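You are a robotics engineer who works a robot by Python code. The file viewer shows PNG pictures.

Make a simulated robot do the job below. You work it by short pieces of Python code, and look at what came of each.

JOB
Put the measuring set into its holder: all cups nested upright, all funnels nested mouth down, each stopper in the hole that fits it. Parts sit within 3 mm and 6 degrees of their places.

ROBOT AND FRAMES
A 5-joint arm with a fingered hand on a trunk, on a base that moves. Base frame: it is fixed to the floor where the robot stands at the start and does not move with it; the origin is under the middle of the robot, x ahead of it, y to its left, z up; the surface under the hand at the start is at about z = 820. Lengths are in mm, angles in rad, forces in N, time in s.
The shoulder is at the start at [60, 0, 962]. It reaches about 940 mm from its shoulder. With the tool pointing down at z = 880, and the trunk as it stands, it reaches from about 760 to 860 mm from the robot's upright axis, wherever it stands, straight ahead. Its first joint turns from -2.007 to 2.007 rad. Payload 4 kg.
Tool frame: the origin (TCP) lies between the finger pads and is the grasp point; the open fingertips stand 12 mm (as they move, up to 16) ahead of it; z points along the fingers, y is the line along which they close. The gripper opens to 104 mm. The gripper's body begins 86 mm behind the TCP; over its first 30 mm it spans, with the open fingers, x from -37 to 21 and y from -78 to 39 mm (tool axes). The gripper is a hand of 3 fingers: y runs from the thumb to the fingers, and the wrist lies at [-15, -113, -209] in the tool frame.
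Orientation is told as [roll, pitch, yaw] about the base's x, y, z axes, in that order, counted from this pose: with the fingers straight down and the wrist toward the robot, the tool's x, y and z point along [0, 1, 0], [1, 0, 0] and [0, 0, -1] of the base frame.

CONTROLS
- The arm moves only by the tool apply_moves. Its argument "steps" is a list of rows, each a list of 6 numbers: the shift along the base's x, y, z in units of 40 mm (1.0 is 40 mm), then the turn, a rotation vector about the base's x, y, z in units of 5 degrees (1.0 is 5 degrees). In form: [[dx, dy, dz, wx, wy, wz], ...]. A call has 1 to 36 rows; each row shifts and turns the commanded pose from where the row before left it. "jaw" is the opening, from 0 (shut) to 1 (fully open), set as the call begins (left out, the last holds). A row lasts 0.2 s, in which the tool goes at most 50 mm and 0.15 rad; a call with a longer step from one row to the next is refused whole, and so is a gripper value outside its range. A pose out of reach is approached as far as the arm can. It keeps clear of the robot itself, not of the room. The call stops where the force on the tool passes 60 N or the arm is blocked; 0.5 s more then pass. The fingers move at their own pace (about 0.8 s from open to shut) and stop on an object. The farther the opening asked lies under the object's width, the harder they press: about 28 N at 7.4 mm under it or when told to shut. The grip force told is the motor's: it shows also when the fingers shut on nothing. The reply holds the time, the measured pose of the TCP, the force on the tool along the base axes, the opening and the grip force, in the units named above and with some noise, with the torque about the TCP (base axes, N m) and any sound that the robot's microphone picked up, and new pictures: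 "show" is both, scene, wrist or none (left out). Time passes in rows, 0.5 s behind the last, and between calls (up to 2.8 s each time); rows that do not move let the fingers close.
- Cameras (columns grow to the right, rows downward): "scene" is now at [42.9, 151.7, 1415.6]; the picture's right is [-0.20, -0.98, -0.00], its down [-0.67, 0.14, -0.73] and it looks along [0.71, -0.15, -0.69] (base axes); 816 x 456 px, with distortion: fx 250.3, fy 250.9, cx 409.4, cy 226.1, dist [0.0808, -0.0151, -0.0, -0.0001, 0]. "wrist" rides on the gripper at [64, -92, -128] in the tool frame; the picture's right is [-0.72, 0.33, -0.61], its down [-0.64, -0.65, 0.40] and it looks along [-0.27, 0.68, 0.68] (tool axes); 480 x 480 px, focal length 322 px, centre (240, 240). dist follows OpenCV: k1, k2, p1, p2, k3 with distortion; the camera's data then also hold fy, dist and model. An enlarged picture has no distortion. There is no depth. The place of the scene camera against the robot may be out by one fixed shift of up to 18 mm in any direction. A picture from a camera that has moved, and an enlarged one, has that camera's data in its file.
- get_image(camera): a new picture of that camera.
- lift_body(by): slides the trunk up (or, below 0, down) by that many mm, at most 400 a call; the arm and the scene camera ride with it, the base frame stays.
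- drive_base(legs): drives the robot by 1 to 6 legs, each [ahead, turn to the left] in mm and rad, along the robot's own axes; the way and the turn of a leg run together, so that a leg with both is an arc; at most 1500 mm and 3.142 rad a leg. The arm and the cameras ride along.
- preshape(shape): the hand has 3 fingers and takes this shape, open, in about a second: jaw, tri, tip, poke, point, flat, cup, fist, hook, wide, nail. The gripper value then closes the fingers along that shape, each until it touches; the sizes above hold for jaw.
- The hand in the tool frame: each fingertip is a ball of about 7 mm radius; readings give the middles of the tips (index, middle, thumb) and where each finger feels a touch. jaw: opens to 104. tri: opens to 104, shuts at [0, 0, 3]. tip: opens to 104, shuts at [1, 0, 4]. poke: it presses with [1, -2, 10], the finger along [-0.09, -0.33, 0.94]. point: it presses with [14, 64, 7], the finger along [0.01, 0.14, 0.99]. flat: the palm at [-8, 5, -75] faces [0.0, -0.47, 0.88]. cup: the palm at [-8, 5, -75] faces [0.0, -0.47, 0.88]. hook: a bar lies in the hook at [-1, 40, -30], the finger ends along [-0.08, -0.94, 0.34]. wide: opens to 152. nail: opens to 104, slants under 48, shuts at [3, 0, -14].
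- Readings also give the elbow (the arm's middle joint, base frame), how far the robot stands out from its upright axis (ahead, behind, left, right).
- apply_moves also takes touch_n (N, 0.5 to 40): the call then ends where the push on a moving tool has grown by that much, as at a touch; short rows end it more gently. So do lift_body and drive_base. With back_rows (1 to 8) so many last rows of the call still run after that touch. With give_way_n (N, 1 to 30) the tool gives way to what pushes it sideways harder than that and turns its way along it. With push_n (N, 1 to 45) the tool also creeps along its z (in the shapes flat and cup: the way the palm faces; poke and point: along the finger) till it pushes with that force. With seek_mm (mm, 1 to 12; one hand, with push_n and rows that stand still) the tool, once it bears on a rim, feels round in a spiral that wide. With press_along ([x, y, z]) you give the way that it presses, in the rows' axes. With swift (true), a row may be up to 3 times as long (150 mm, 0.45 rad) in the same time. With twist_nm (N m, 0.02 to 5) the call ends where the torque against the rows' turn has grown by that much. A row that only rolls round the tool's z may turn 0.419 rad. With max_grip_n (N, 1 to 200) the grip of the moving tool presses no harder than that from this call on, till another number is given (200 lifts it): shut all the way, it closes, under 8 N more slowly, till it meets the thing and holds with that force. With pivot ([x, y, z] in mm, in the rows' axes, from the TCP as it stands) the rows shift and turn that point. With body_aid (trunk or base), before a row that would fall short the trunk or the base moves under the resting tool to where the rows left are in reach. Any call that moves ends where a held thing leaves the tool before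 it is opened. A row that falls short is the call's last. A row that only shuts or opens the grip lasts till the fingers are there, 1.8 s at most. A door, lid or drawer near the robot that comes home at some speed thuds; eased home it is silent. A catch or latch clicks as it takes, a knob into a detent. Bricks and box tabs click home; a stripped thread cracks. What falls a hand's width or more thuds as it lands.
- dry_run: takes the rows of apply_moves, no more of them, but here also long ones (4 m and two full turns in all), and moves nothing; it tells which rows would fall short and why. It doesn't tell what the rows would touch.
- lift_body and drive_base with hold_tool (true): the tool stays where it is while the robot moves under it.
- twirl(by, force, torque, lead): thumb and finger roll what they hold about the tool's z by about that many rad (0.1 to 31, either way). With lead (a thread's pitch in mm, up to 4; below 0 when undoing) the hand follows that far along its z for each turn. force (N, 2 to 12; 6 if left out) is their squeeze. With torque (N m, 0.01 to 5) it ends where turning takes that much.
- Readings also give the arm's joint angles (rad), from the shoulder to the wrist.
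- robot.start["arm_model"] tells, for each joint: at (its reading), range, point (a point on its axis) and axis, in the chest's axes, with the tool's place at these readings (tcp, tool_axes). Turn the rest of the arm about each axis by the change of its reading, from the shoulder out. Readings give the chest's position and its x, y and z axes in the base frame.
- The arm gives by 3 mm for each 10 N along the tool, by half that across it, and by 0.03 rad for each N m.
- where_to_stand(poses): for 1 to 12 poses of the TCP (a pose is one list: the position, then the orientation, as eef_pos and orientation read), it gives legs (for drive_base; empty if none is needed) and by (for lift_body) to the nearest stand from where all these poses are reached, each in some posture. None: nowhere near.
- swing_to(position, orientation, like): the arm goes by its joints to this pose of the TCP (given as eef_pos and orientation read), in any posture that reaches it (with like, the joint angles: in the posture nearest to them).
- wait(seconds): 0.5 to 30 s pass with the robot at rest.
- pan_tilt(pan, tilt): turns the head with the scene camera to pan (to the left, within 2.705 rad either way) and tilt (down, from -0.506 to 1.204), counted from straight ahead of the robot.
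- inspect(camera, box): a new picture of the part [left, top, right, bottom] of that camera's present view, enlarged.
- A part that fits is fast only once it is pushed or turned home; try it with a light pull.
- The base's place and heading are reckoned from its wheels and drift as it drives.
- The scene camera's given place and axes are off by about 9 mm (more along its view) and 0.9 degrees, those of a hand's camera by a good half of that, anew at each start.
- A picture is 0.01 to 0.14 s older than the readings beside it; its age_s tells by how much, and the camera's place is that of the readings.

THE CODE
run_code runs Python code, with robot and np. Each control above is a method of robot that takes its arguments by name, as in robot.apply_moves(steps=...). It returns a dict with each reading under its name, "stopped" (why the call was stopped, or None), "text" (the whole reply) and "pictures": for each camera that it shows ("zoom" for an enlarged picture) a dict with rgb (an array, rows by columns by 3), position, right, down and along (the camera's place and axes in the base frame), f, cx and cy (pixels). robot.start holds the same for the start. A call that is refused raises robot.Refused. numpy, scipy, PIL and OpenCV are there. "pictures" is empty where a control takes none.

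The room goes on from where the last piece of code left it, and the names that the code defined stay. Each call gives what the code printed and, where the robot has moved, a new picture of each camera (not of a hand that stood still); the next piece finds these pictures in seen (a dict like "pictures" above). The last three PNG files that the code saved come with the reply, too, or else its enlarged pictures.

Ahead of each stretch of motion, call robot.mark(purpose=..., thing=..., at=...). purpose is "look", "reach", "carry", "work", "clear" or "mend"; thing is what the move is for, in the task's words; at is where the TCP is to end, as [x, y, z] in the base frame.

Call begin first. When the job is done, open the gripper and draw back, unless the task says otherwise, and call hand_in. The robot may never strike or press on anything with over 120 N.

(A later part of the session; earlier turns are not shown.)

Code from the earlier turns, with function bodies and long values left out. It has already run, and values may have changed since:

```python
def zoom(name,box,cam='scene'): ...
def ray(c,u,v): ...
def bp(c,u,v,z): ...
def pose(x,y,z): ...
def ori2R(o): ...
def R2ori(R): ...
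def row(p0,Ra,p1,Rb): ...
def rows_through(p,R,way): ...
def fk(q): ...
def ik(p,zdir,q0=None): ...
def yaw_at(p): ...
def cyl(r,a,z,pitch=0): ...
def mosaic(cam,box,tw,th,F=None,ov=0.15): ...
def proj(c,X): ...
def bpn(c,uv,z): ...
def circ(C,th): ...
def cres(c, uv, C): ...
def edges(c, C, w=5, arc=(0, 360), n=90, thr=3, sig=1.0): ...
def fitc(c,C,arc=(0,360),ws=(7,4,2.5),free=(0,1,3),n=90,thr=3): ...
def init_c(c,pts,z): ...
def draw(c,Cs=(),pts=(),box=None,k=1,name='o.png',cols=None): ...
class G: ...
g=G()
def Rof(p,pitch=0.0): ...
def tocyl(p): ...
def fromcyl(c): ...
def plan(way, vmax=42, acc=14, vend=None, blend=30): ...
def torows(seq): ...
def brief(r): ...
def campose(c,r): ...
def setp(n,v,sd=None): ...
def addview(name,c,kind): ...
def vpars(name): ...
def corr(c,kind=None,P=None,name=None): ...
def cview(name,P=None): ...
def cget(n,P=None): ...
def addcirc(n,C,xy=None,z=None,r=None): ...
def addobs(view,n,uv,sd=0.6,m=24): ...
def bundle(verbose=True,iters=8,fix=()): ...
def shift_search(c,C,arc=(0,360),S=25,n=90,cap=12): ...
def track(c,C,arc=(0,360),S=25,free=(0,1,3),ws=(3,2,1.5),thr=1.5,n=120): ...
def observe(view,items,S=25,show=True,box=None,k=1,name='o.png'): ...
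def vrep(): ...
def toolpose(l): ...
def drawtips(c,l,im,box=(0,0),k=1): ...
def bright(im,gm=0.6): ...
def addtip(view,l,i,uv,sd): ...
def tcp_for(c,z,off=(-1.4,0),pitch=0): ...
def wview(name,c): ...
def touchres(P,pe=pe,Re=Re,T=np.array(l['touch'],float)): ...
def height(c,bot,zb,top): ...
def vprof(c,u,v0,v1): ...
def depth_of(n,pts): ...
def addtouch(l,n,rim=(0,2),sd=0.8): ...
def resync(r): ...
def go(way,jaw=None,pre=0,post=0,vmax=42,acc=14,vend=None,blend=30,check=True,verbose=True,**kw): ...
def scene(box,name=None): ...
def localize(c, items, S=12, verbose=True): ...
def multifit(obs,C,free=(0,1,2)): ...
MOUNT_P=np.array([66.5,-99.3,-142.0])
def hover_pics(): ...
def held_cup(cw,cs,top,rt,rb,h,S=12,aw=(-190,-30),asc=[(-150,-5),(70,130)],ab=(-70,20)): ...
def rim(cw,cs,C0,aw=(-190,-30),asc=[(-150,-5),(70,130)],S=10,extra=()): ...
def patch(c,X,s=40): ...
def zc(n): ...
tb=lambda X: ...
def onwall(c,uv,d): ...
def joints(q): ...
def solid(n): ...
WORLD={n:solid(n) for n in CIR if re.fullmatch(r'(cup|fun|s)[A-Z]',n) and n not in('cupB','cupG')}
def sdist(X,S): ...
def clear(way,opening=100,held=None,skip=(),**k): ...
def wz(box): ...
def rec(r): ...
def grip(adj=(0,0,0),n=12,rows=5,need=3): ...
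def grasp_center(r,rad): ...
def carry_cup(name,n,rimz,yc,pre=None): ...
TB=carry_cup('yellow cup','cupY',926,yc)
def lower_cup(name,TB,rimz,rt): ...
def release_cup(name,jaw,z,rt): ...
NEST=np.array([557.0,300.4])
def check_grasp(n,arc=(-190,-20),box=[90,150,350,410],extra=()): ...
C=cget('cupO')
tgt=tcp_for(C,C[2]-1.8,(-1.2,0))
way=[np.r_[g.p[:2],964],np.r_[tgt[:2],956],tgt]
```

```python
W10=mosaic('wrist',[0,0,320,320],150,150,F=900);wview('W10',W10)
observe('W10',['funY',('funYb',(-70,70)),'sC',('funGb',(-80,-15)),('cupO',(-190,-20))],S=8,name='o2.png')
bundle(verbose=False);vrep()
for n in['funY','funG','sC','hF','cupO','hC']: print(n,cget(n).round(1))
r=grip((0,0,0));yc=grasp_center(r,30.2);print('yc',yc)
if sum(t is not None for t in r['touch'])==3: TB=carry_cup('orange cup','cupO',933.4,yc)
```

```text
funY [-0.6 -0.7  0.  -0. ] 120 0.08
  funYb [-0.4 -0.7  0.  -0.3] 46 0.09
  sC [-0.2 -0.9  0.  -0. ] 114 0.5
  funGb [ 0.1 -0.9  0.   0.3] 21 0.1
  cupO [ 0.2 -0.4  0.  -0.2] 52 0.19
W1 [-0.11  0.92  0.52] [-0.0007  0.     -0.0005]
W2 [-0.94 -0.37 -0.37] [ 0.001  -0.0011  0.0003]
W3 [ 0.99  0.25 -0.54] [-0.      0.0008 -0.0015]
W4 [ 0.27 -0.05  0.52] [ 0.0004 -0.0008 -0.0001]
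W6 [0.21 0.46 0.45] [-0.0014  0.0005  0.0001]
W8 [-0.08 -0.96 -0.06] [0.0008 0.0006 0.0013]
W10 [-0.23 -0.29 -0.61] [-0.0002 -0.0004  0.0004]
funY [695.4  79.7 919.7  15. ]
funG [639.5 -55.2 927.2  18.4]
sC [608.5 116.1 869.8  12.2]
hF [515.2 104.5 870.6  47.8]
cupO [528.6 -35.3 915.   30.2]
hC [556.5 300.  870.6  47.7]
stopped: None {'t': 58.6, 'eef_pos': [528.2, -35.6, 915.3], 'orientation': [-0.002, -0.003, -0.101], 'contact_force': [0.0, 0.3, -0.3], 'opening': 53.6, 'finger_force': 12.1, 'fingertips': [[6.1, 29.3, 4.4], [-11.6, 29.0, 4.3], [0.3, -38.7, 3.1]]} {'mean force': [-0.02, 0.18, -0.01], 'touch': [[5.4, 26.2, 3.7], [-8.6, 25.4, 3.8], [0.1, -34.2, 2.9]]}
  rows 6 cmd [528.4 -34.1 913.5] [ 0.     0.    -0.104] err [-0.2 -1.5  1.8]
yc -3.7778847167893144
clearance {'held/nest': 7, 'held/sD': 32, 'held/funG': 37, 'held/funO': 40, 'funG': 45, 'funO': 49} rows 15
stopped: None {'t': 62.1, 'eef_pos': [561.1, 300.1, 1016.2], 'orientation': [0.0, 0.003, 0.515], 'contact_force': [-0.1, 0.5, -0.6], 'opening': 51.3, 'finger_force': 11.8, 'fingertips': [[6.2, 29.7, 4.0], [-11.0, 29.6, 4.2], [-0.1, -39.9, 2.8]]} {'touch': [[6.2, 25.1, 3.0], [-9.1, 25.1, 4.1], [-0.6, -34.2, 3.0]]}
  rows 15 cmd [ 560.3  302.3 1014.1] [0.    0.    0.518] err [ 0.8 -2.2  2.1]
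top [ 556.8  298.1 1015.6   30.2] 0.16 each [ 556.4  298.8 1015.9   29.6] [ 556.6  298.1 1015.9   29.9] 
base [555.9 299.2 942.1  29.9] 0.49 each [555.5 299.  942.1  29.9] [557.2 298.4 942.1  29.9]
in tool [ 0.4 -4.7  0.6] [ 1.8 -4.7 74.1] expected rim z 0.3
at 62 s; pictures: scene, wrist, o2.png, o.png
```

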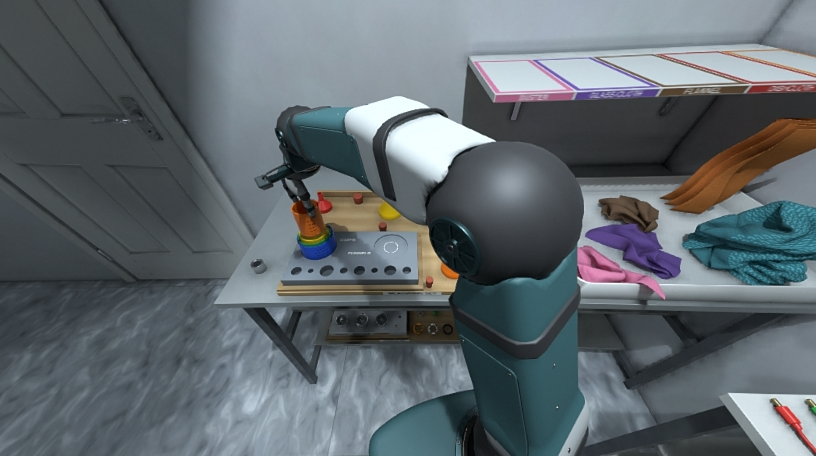

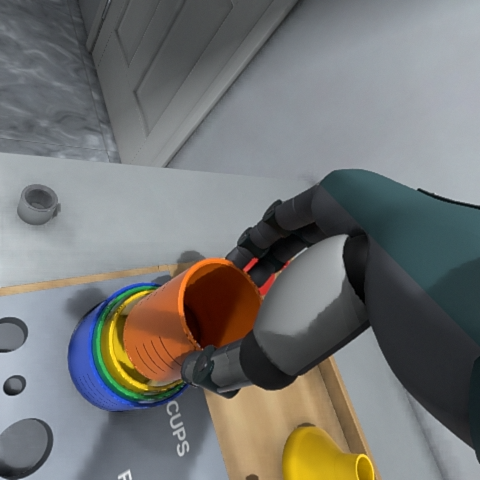

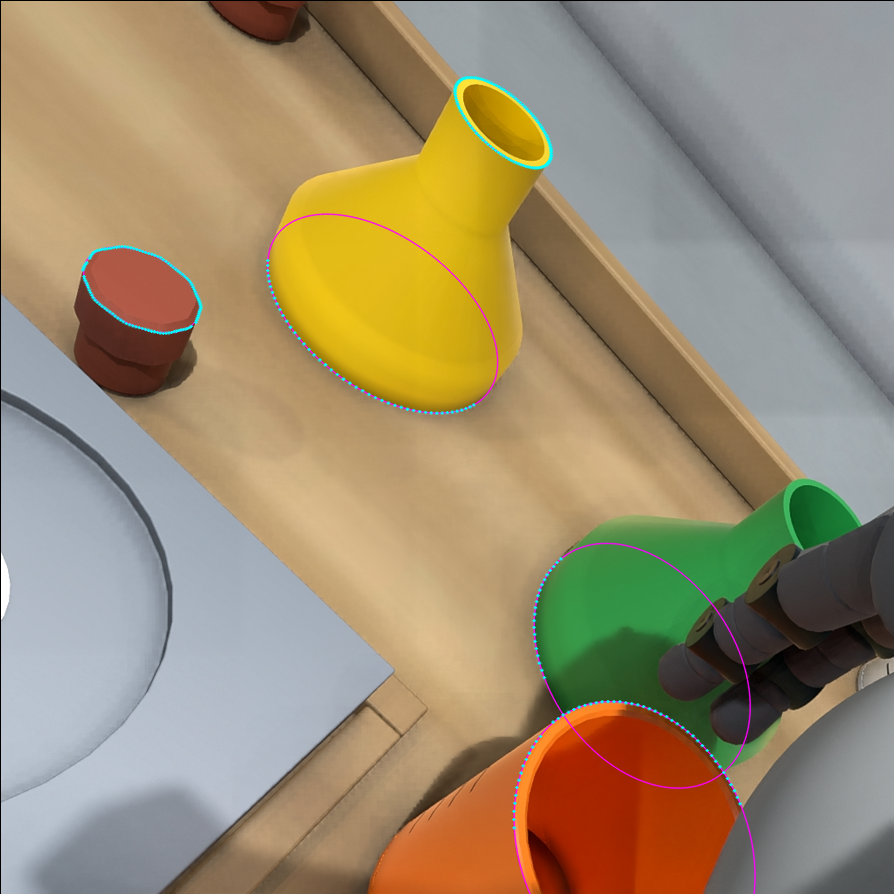

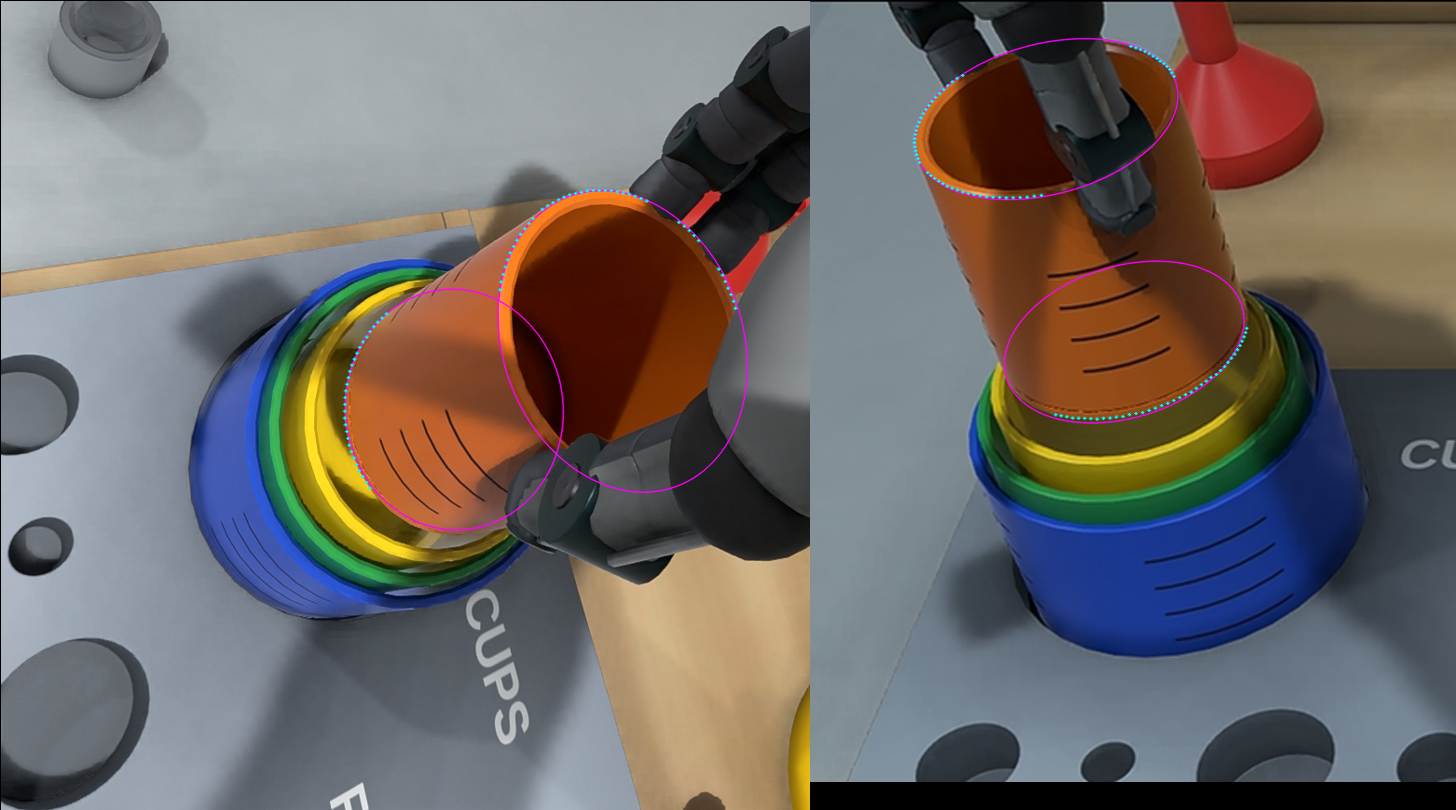

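```python
T=lower_cup('orange cup',(TB[0],np.r_[556.3,298.8,942,30]),932.4,30.2)
```

```text
stopped: None {'t': 65.4, 'eef_pos': [562.4, 302.8, 945.5], 'orientation': [-0.002, 0.004, 0.52], 'contact_force': [0.1, 0.2, -0.9], 'opening': 51.5, 'finger_force': 11.7, 'fingertips': [[6.2, 29.7, 4.0], [-11.0, 29.6, 4.2], [-0.1, -39.9, 2.8]]} {'touch': [[5.0, 24.9, 4.0], [-8.7, 25.3, 3.8], [-0.3, -35.5, 3.4]]}
  rows 15 cmd [560.8 304.1 944.2] [0.   0.   0.52] err [ 1.6 -1.3  1.3]
by readings [558.1 300.8 944.9]
rim [557.6 300.9 944.1  30.2] 0.13 each [556.9 301.3 944.9  29.7] [557.  300.8 944.9  30. ]
at 65 s; pictures: scene, wrist, o.png
```

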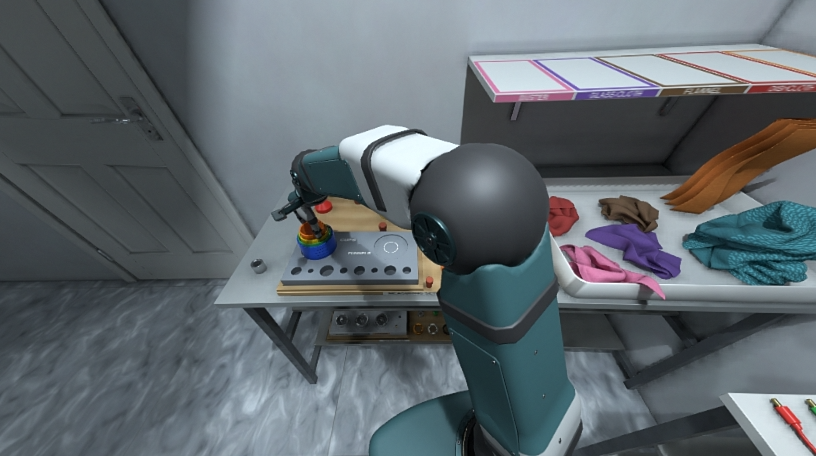

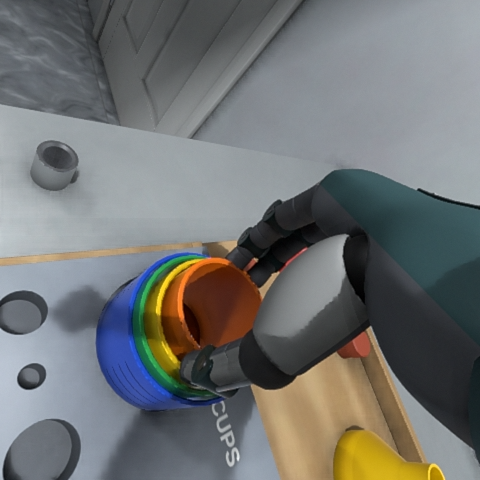

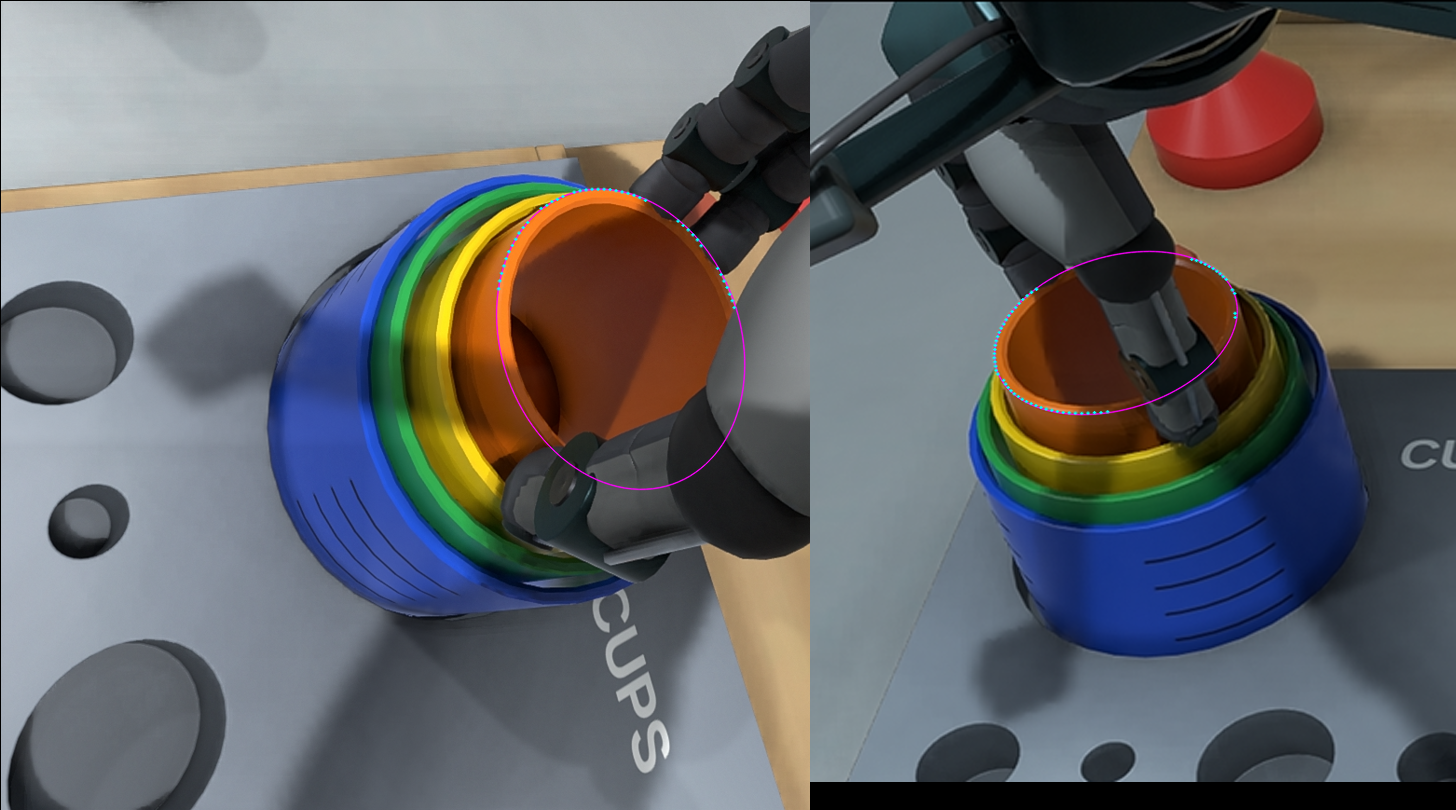

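```python
nO=release_cup('orange cup',0.75,940.0,30.2)
```

```text
stopped: None {'t': 66.6, 'eef_pos': [561.8, 303.5, 945.8], 'orientation': [-0.002, 0.002, 0.52], 'contact_force': [0.3, 0.3, -0.3], 'opening': 79.1, 'finger_force': 0.2, 'fingertips': [[5.5, 45.4, 4.9], [-11.1, 46.7, 4.3], [0.2, -48.0, 3.3]]} {'mean force': [-0.31, 0.1, -0.43]}
  rows 1 cmd [560.8 304.1 944.2] [0.   0.   0.52] err [ 1.  -0.6  1.6]
rim [557.7 300.8 941.2  30.2] 0.12 each [558.5 300.6 940.   30.7] [559.  301.  940.   30.4]
at 67 s; pictures: scene, wrist, o.png
```

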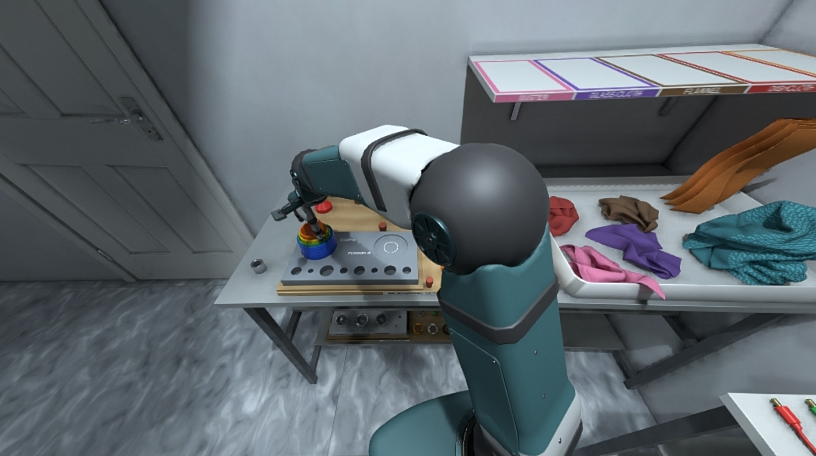

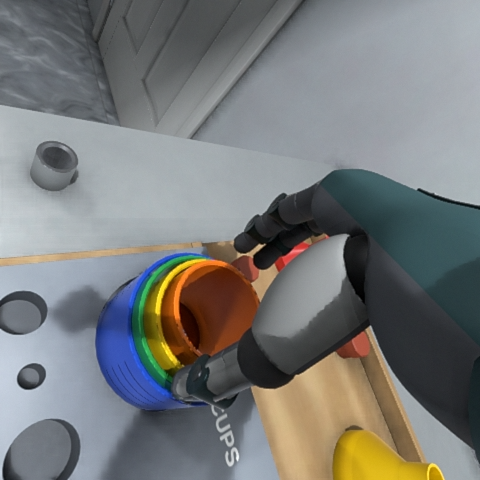

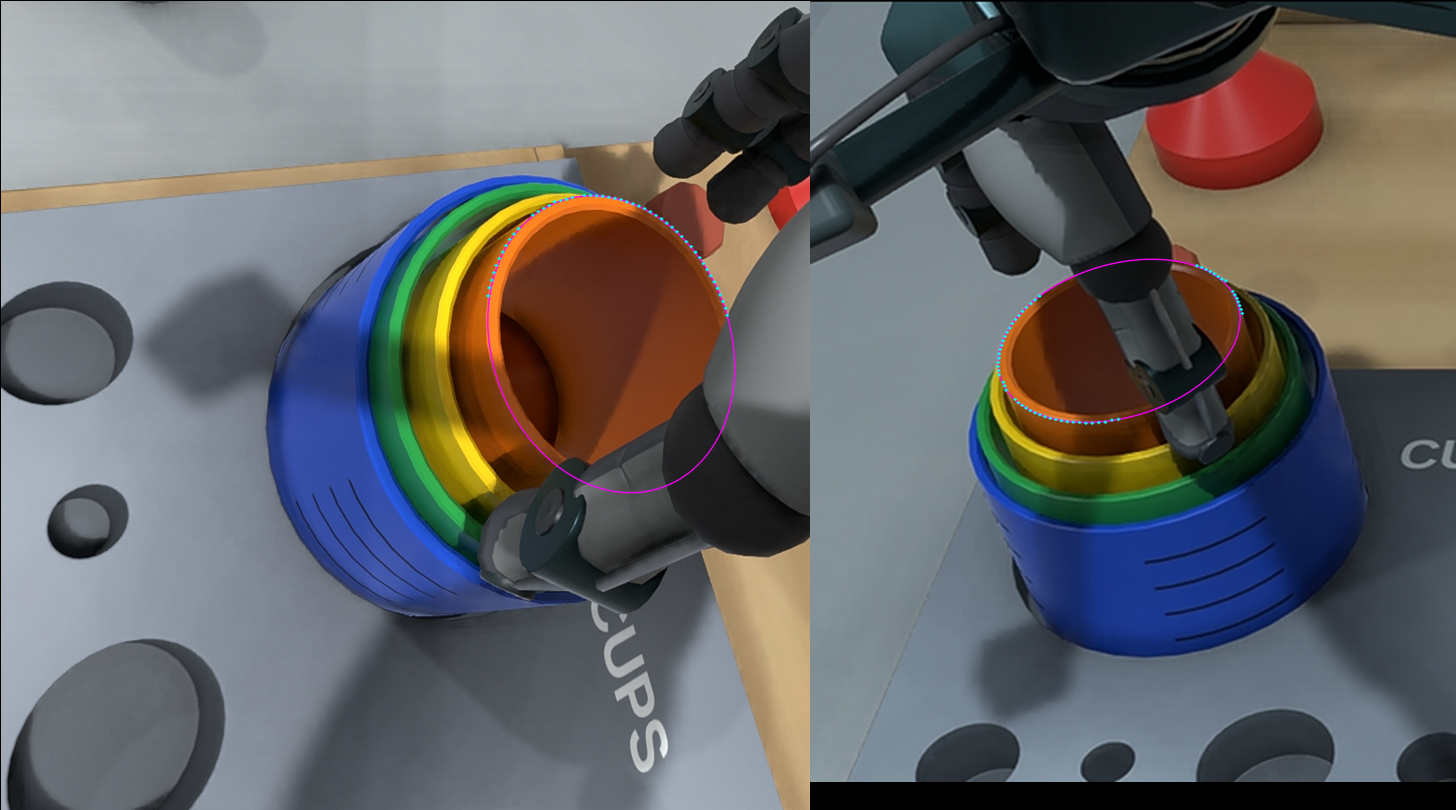

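```python
NEST=np.array([556.7,300.1])
WORLD['nest']['prof']+=[(933.6,30.2),(941.2,30.2)]
C=cget('cupR');tgt=tcp_for(C,C[2]-2.3,(-1.0,-1));c=tocyl(tgt)
way=[np.r_[g.p[:2],972],np.r_[fromcyl([c[0]-70,c[1]+0.12,956]),0,60],np.r_[fromcyl([c[0]-35,c[1],937]),0,25],np.r_[tgt[:2],936,0,9],tgt]
m=clear(way,79,vmax=42,acc=9,blend=22,vend=3)
if m>2:
    robot.mark(purpose='reach',thing='red cup',at=tgt.round().tolist())
    r=go(way,vmax=42,acc=9,blend=22,vend=3)
    check_grasp('cupR',extra=['cupW']);
```

```text
clearance {'nest': 2, 'cupR': 7, 'shelf': 13, 'cupW': 14, 'funG': 23, 'funY': 31} rows 21
at 67 s; pictures: none, as the robot has not moved
```

```python
robot.mark(purpose='reach',thing='red cup',at=tgt.round().tolist())
r=go(way,vmax=42,acc=9,blend=22,vend=3)
check_grasp('cupR',extra=['cupW']);
```

```text
stopped: None {'t': 71.2, 'eef_pos': [685.5, -247.9, 918.1], 'orientation': [-0.003, 0.001, -0.397], 'contact_force': [-0.2, -0.8, -0.5], 'opening': 79.0, 'finger_force': 0.1, 'fingertips': [[5.5, 45.4, 4.9], [-11.1, 46.7, 4.3], [0.5, -48.5, 3.2]]} {}
  rows 21 cmd [ 686.5 -245.7  916. ] [ 0.     0.    -0.395] err [-1.  -2.2  2.1]
seen [ 685.9 -247.4  918.3   25.2] map [ 685.2 -246.2  918.3   25.2] in tool by map [ 1.4 -0.9 -0.2] by camera [-0.5  0.8  1.1]
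at 71 s; pictures: scene, wrist, o.png
```

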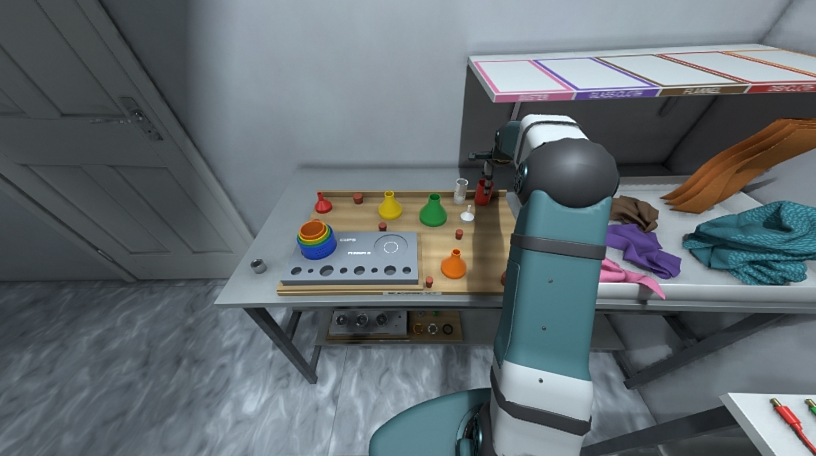

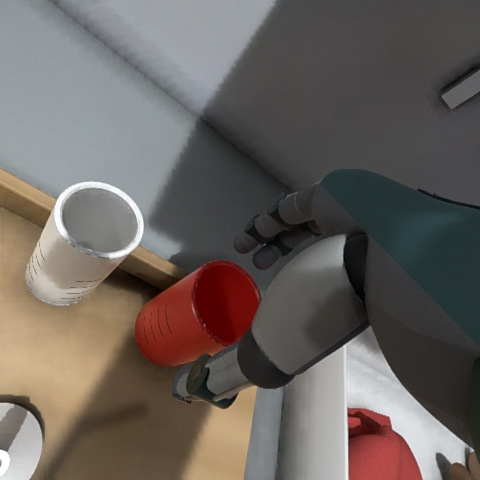

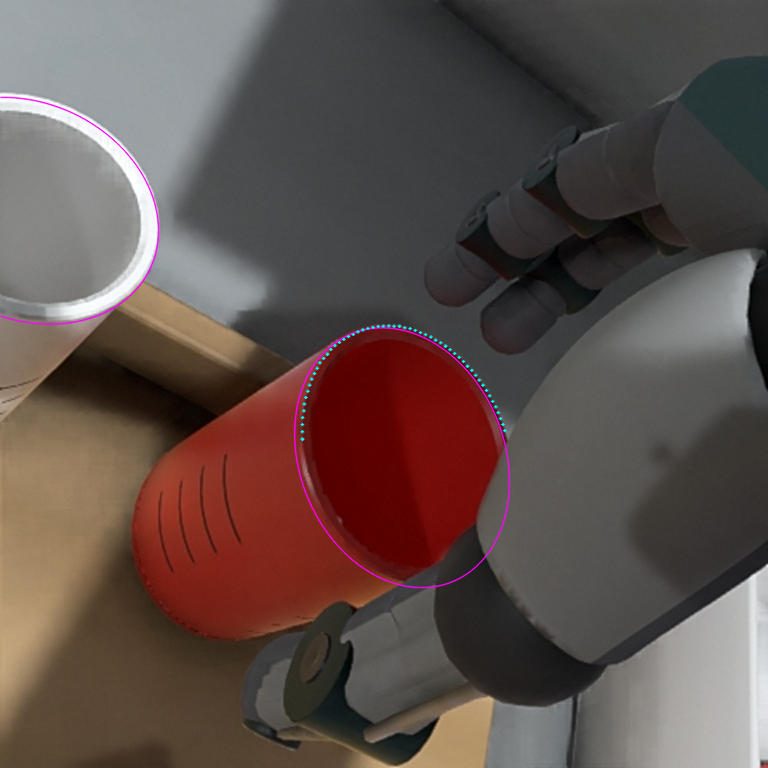

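```python
r=grip((0.3,0.9,-1.2));yc=grasp_center(r,25.2);print('yc',yc)
c=tocyl(g.p)
pre=[np.r_[g.p[:2],931,0,10],np.r_[fromcyl([c[0]-65,c[1]-0.005,950]),0,25],np.r_[fromcyl([c[0]-92,c[1]+0.02,1030]),0,45]]
if sum(t is not None for t in r['touch'])==3: TB=carry_cup('red cup','cupR',941.2,yc,pre)
```

```text
stopped: None {'t': 72.8, 'eef_pos': [686.5, -245.8, 917.0], 'orientation': [-0.002, 0.001, -0.397], 'contact_force': [-0.5, -0.7, -0.2], 'opening': 44.3, 'finger_force': 12.5, 'fingertips': [[6.2, 27.9, 3.3], [-11.0, 27.8, 4.0], [0.2, -33.7, 3.6]]} {'mean force': [0.27, 0.07, 0.15], 'touch': [[5.5, 21.5, 4.1], [-10.0, 21.3, 5.1], [0.1, -26.8, 2.8]]}
  rows 6 cmd [ 686.8 -244.8  914.8] [ 0.     0.    -0.394] err [-0.3 -1.   2.2]
yc -2.0540076464792296
clearance {'shelf': 6, 'held/nest': 7, 'held/funW': 25, 'held/funG': 27, 'held/cupW': 33, 'held/funY': 40} rows 21
stopped: None {'t': 77.5, 'eef_pos': [558.3, 299.9, 1025.6], 'orientation': [-0.001, -0.001, 0.515], 'contact_force': [-0.8, -0.5, -0.8], 'opening': 41.9, 'finger_force': 11.6, 'fingertips': [[5.2, 26.7, 4.1], [-11.3, 26.2, 4.3], [-0.9, -31.7, 3.5]]} {'touch': [[4.9, 22.1, 3.7], [-10.6, 21.7, 4.1], [0.5, -27.0, 3.1]]}
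  rows 21 cmd [ 558.5  301.1 1023.6] [0.    0.    0.517] err [-0.2 -1.2  2. ]
top [ 558.6  297.7 1027.    25.2] 0.12 each [ 558.3  297.4 1026.9   25.7] [ 558.8  297.6 1026.9   25.2] 
base [558.6 297.4 950.2  24.9] 0.33 each [558.1 297.1 950.2  24.9] [559.3 297.1 950.2  24.9]
in tool [-2.  -0.8 -1.4] [-2.3 -1.1 75.4] expected rim z -1.3
at 77 s; pictures: scene, wrist, o.png
```

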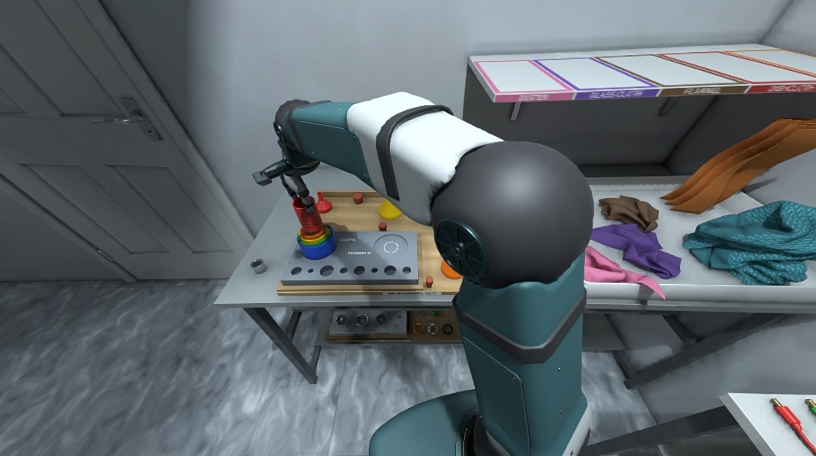

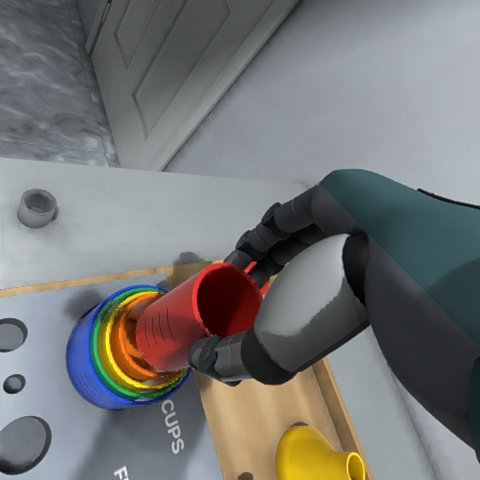

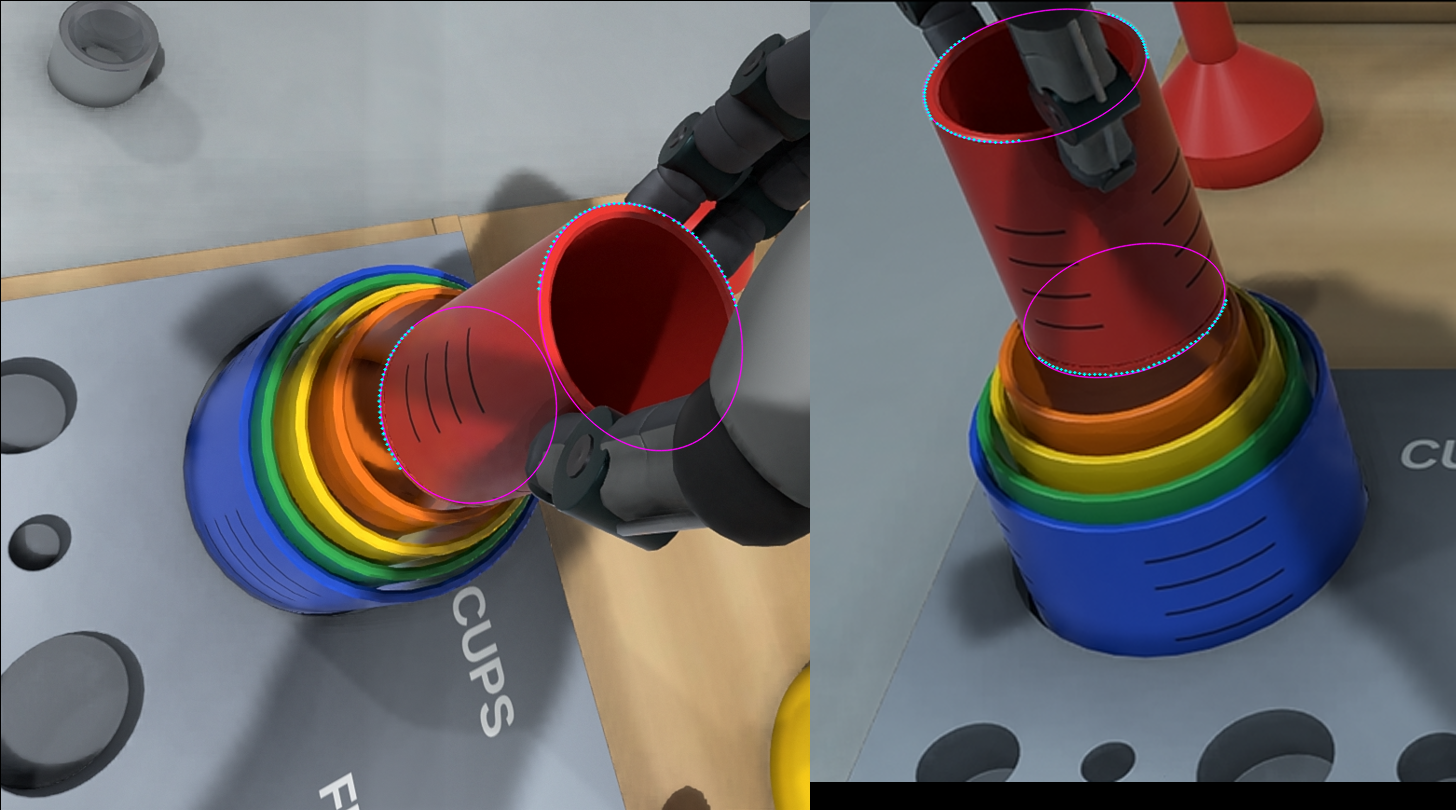

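```python
T=lower_cup('red cup',TB,940.2,25.2)
```

```text
stopped: None {'t': 81.0, 'eef_pos': [556.4, 302.6, 955.2], 'orientation': [0.001, -0.001, 0.518], 'contact_force': [0.8, 0.5, 0.9], 'opening': 41.3, 'finger_force': 11.0, 'fingertips': [[5.2, 26.7, 4.1], [-11.3, 26.2, 4.3], [-0.6, -32.4, 2.4]]} {'touch': [[5.4, 23.4, 4.8], [-9.5, 20.7, 4.2], [1.2, -27.1, 2.8]]}
  rows 16 cmd [556.6 303.7 952. ] [0.    0.    0.523] err [-0.2 -1.1  3.2]
by readings [556.7 300.4 956.6]
rim [556.  301.  955.2  25.2] 0.12 each [554.9 300.7 956.6  25.3] [554.3 300.3 956.6  25.3]
at 81 s; pictures: scene, wrist, o.png
```

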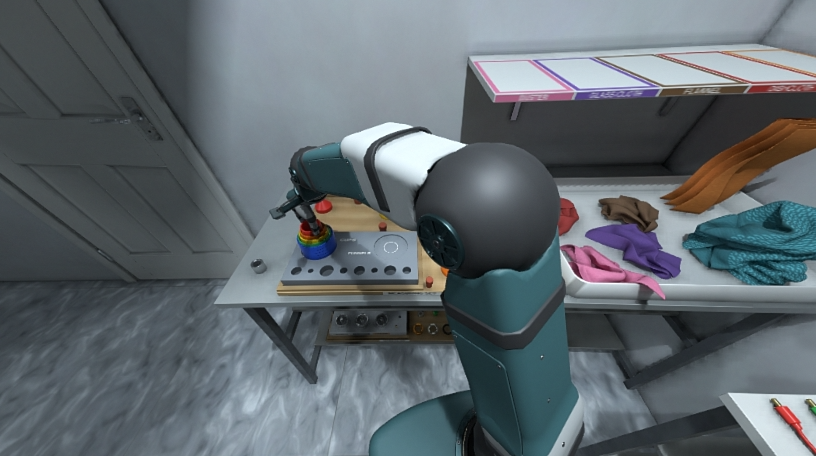

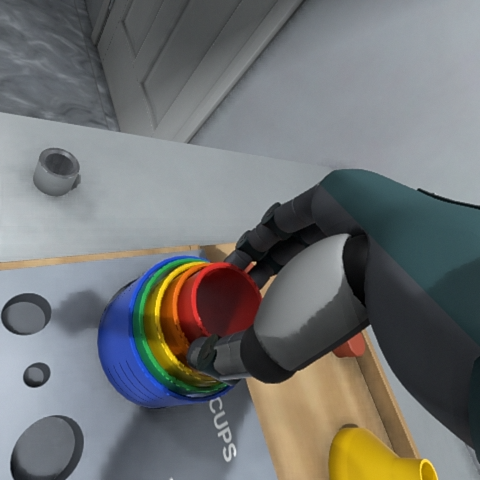

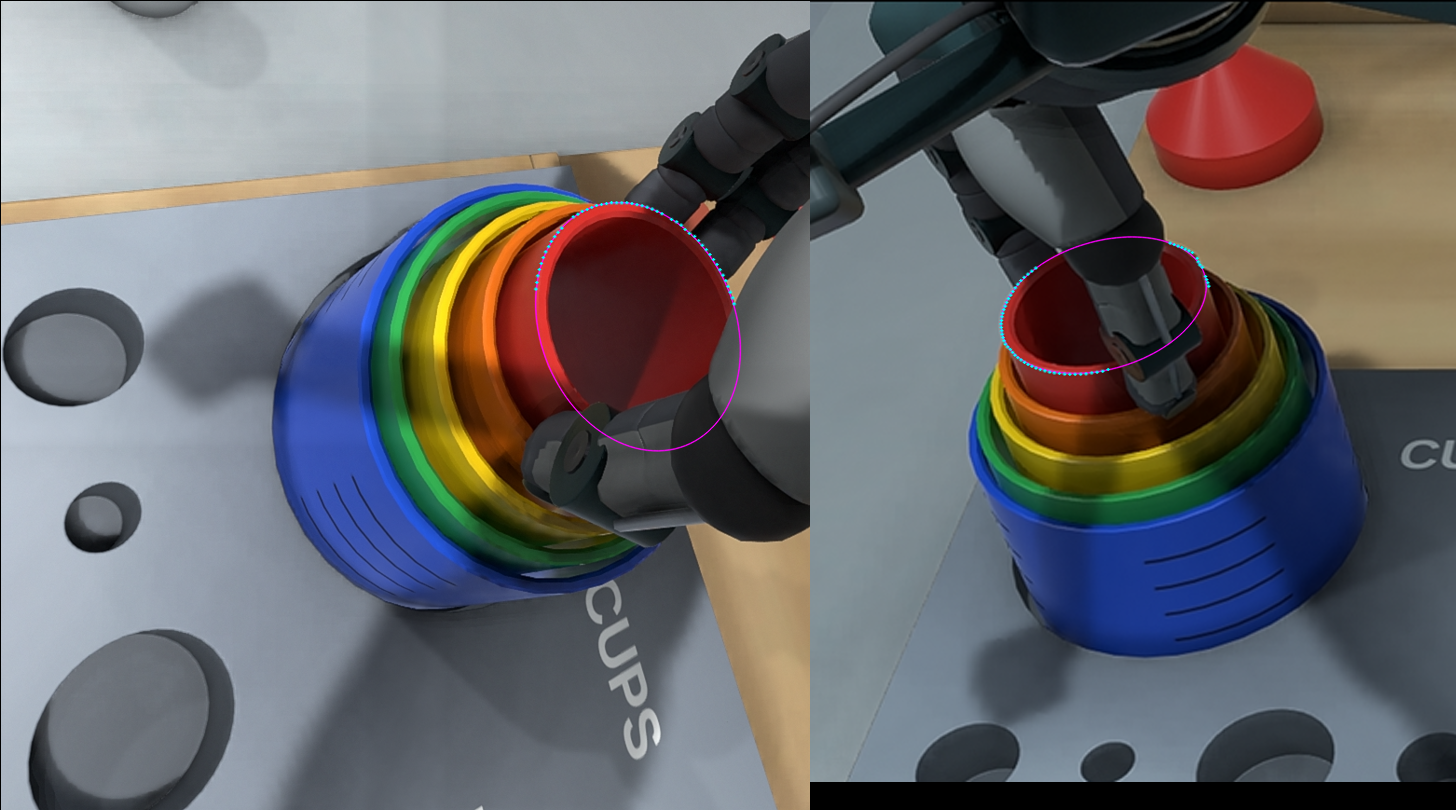

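```python
nR=release_cup('red cup',0.66,948.6,25.2)
```

```text
stopped: None {'t': 82.0, 'eef_pos': [556.4, 302.6, 955.6], 'orientation': [0.001, -0.001, 0.518], 'contact_force': [0.4, -0.3, -1.3], 'opening': 71.7, 'finger_force': 0.1, 'fingertips': [[5.6, 42.3, 4.0], [-10.9, 41.0, 4.2], [0.1, -42.3, 3.5]]} {'mean force': [-0.21, 0.23, -0.45]}
  rows 1 cmd [556.6 303.7 952. ] [0.    0.    0.523] err [-0.2 -1.1  3.6]
rim [555.2 301.1 949.8  25.2] 0.07 each [556.2 301.1 948.6  25.3] [556.5 301.5 948.6  25.3]
at 82 s; pictures: scene, wrist, o.png
```

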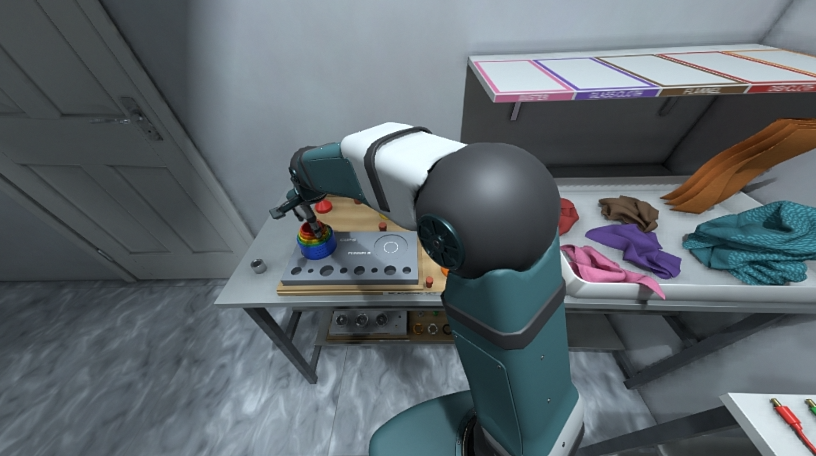

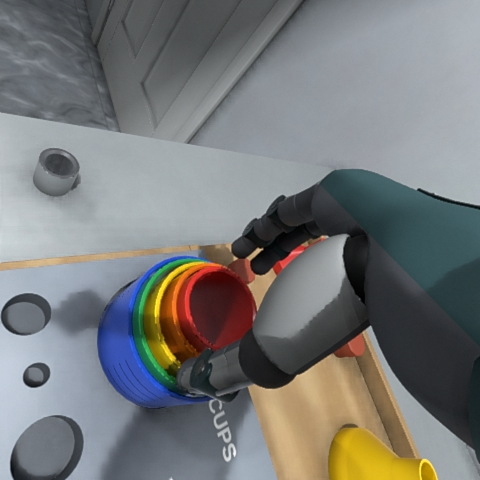

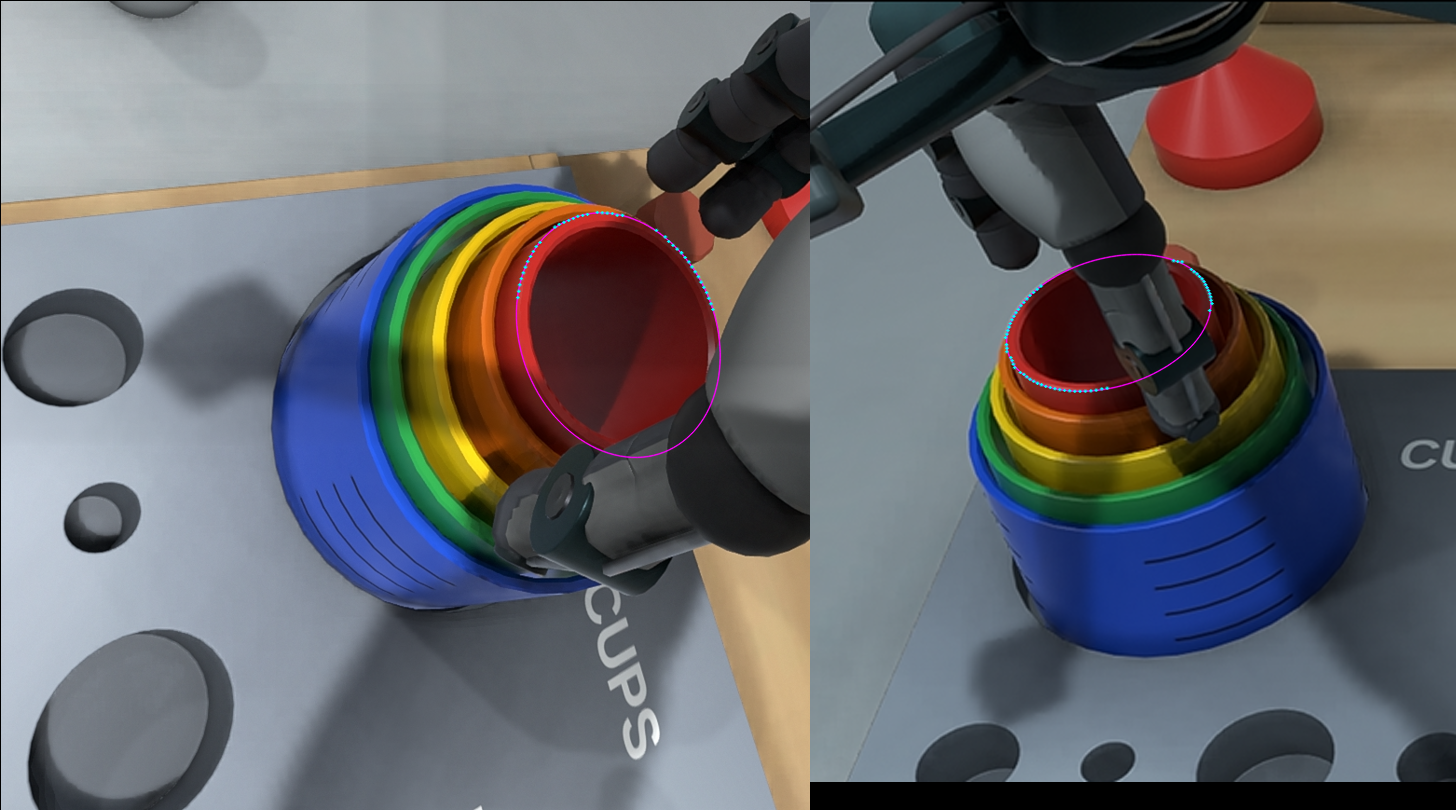

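```python
WORLD['nest']['prof']+=[(941.3,25.2),(949.2,25.2)]
C=cget('cupW');tgt=tcp_for(C,C[2]-3.0,(-2.0,-1));c=tocyl(tgt)
way=[np.r_[g.p[:2],980],np.r_[fromcyl([c[0],c[1]+0.16,958]),0,60],np.r_[fromcyl([c[0],c[1]+0.03,926]),0,20],tgt]
m=clear(way,71,vmax=42,acc=9,blend=22,vend=3)
m=clear(way,71,vmax=42,acc=9,blend=22,vend=3,skip=['nest'])
if m>6:
    robot.mark(purpose='reach',thing='white cup',at=tgt.round().tolist())
    r=go(way,vmax=42,acc=9,blend=22,vend=3)
    check_grasp('cupW');
```

```text
clearance {'nest': 5, 'cupW': 14, 'shelf': 24, 'funG': 24, 'funY': 40, 'funW': 49} rows 19
clearance {'cupW': 14, 'shelf': 24, 'funG': 24, 'funY': 40, 'funW': 49, 'sA': 85} rows 19
stopped: None {'t': 86.2, 'eef_pos': [707.5, -168.6, 919.9], 'orientation': [0.001, 0.0, -0.277], 'contact_force': [-0.5, -0.3, -0.2], 'opening': 71.6, 'finger_force': 0.1, 'fingertips': [[5.6, 42.3, 4.0], [-10.9, 41.0, 4.2], [0.1, -42.3, 3.5]]} {}
  rows 19 cmd [ 707.1 -167.4  919.1] [ 0.     0.    -0.275] err [ 0.4 -1.2  0.8]
seen [ 706.9 -169.6  922.1   20. ] map [ 705.5 -169.1  922.1   20. ] in tool by map [-1.  -1.7 -2.2] by camera [-1.5 -0.1 -1.5]
at 86 s; pictures: scene, wrist, o.png
```

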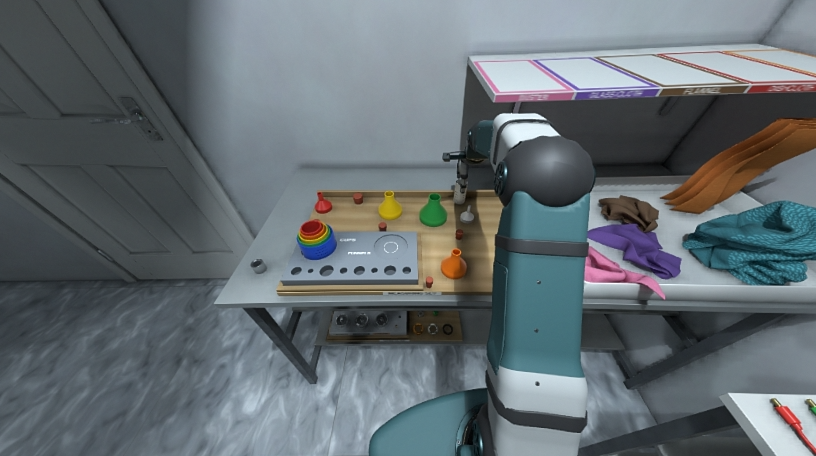

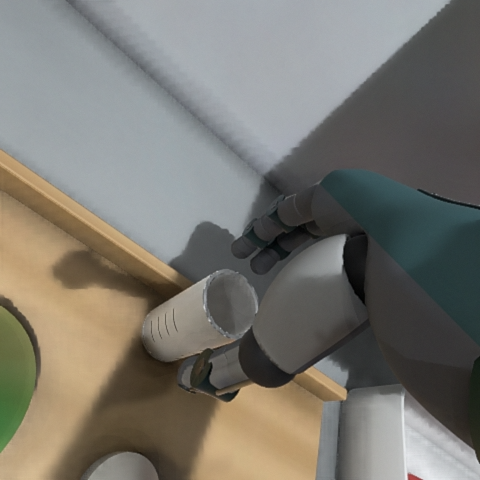

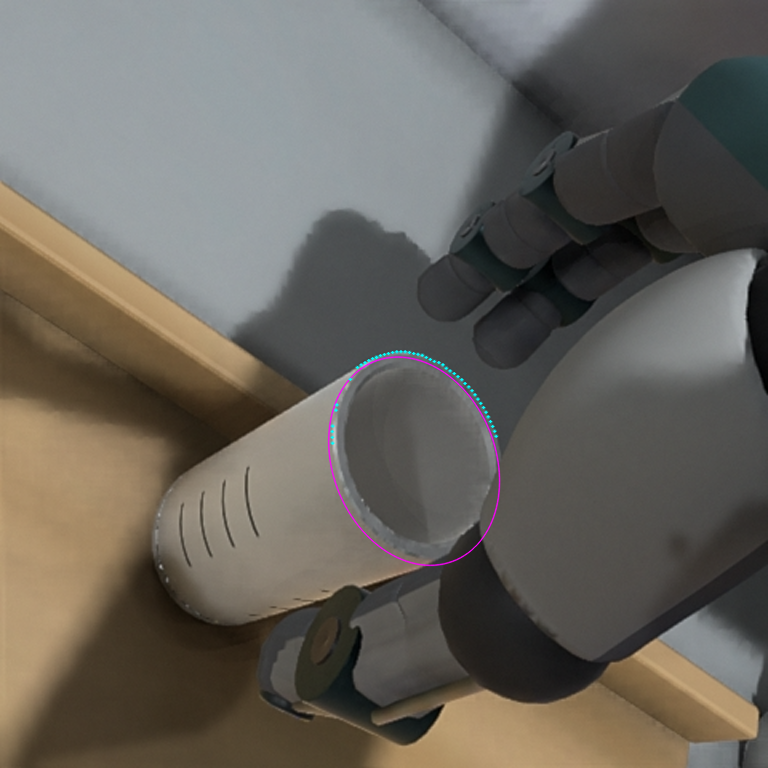

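```python
r=grip((0,0,0.8));yc=grasp_center(r,20);print('yc',yc)
c=tocyl(g.p)
pre=[np.r_[g.p[:2],930,0,8],np.r_[fromcyl([c[0]-3,c[1]+0.10,955]),0,30],np.r_[fromcyl([c[0]-12,c[1]+0.24,1042]),0,50]]
if sum(t is not None for t in r['touch'])==3: TB=carry_cup('white cup','cupW',949.2,yc,pre)
```

```text
stopped: None {'t': 89.2, 'eef_pos': [706.5, -167.5, 919.6], 'orientation': [0.001, -0.002, -0.277], 'contact_force': [1.9, 0.2, -0.3], 'opening': 32.7, 'finger_force': 7.9, 'fingertips': [[5.5, 23.0, 3.2], [-11.0, 22.8, 4.4], [2.1, -25.3, 2.9]]} {'mean force': [0.01, -0.16, 0.13], 'touch': [[4.7, 17.8, 3.4], [-10.5, 17.0, 3.9], [0.7, -20.9, 3.0]]}
  rows 6 cmd [ 707.1 -167.4  919.9] [ 0.     0.    -0.275] err [-0.6 -0.1 -0.3]
stopped: None {'t': 89.7, 'eef_pos': [706.5, -167.5, 919.6], 'orientation': [0.001, -0.002, -0.277], 'contact_force': [0.5, 0.2, -0.9], 'opening': 32.7, 'finger_force': 8.4, 'fingertips': [[5.5, 23.0, 3.2], [-11.0, 22.8, 4.4], [2.1, -25.3, 2.9]]} {'mean force': [0.07, -0.13, 0.14], 'touch': [[5.1, 17.8, 3.7], [-10.0, 17.4, 4.0], [1.3, -21.1, 3.1]]}
yc -0.9499289766995105
clearance {'held/nest': 7, 'shelf': 14, 'held/funG': 34, 'held/funY': 44, 'funG': 47, 'held/funW': 56} rows 18
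stopped: stopped in row 15: the held thing left the tool; the commanded pose is now the measured one {'t': 93.1, 'eef_pos': [615.1, 231.7, 1043.2], 'orientation': [-0.008, -0.005, 0.379], 'contact_force': [0.1, -0.2, -0.3], 'opening': 11.9, 'finger_force': 0.0, 'fingertips': [[6.0, 12.4, 4.6], [-11.0, 12.3, 3.1], [0.2, -14.3, 2.7]]} {'heard': 'thud'}
  rows 18 cmd [ 615.1  231.7 1043.2] [0.   0.   0.37] err [0. 0. 0.]
numpy/_core/fromnumeric.py:3860: RuntimeWarning: Mean of empty slice.
  return _methods._mean(a, axis=axis, dtype=dtype,
numpy/_core/_methods.py:144: RuntimeWarning: invalid value encountered in scalar divide
  ret = ret.dtype.type(ret / rcount)
top [ 618.6  229.9 1040.2   20. ] 0.1 each [ 614.   230.8 1045.7   19.3] [ 624.7  236.6 1045.7   20. ] 
base [622.6 229.7 959.7  19.7] 1.57 each [621.9 228.8 959.7  19.7] [626.1 229.4 959.7  19.7]
in tool [-3.   2.6  3. ] [-4.   5.8 83.6] expected rim z -2.5
at 93 s; pictures: scene, wrist, o.png
```

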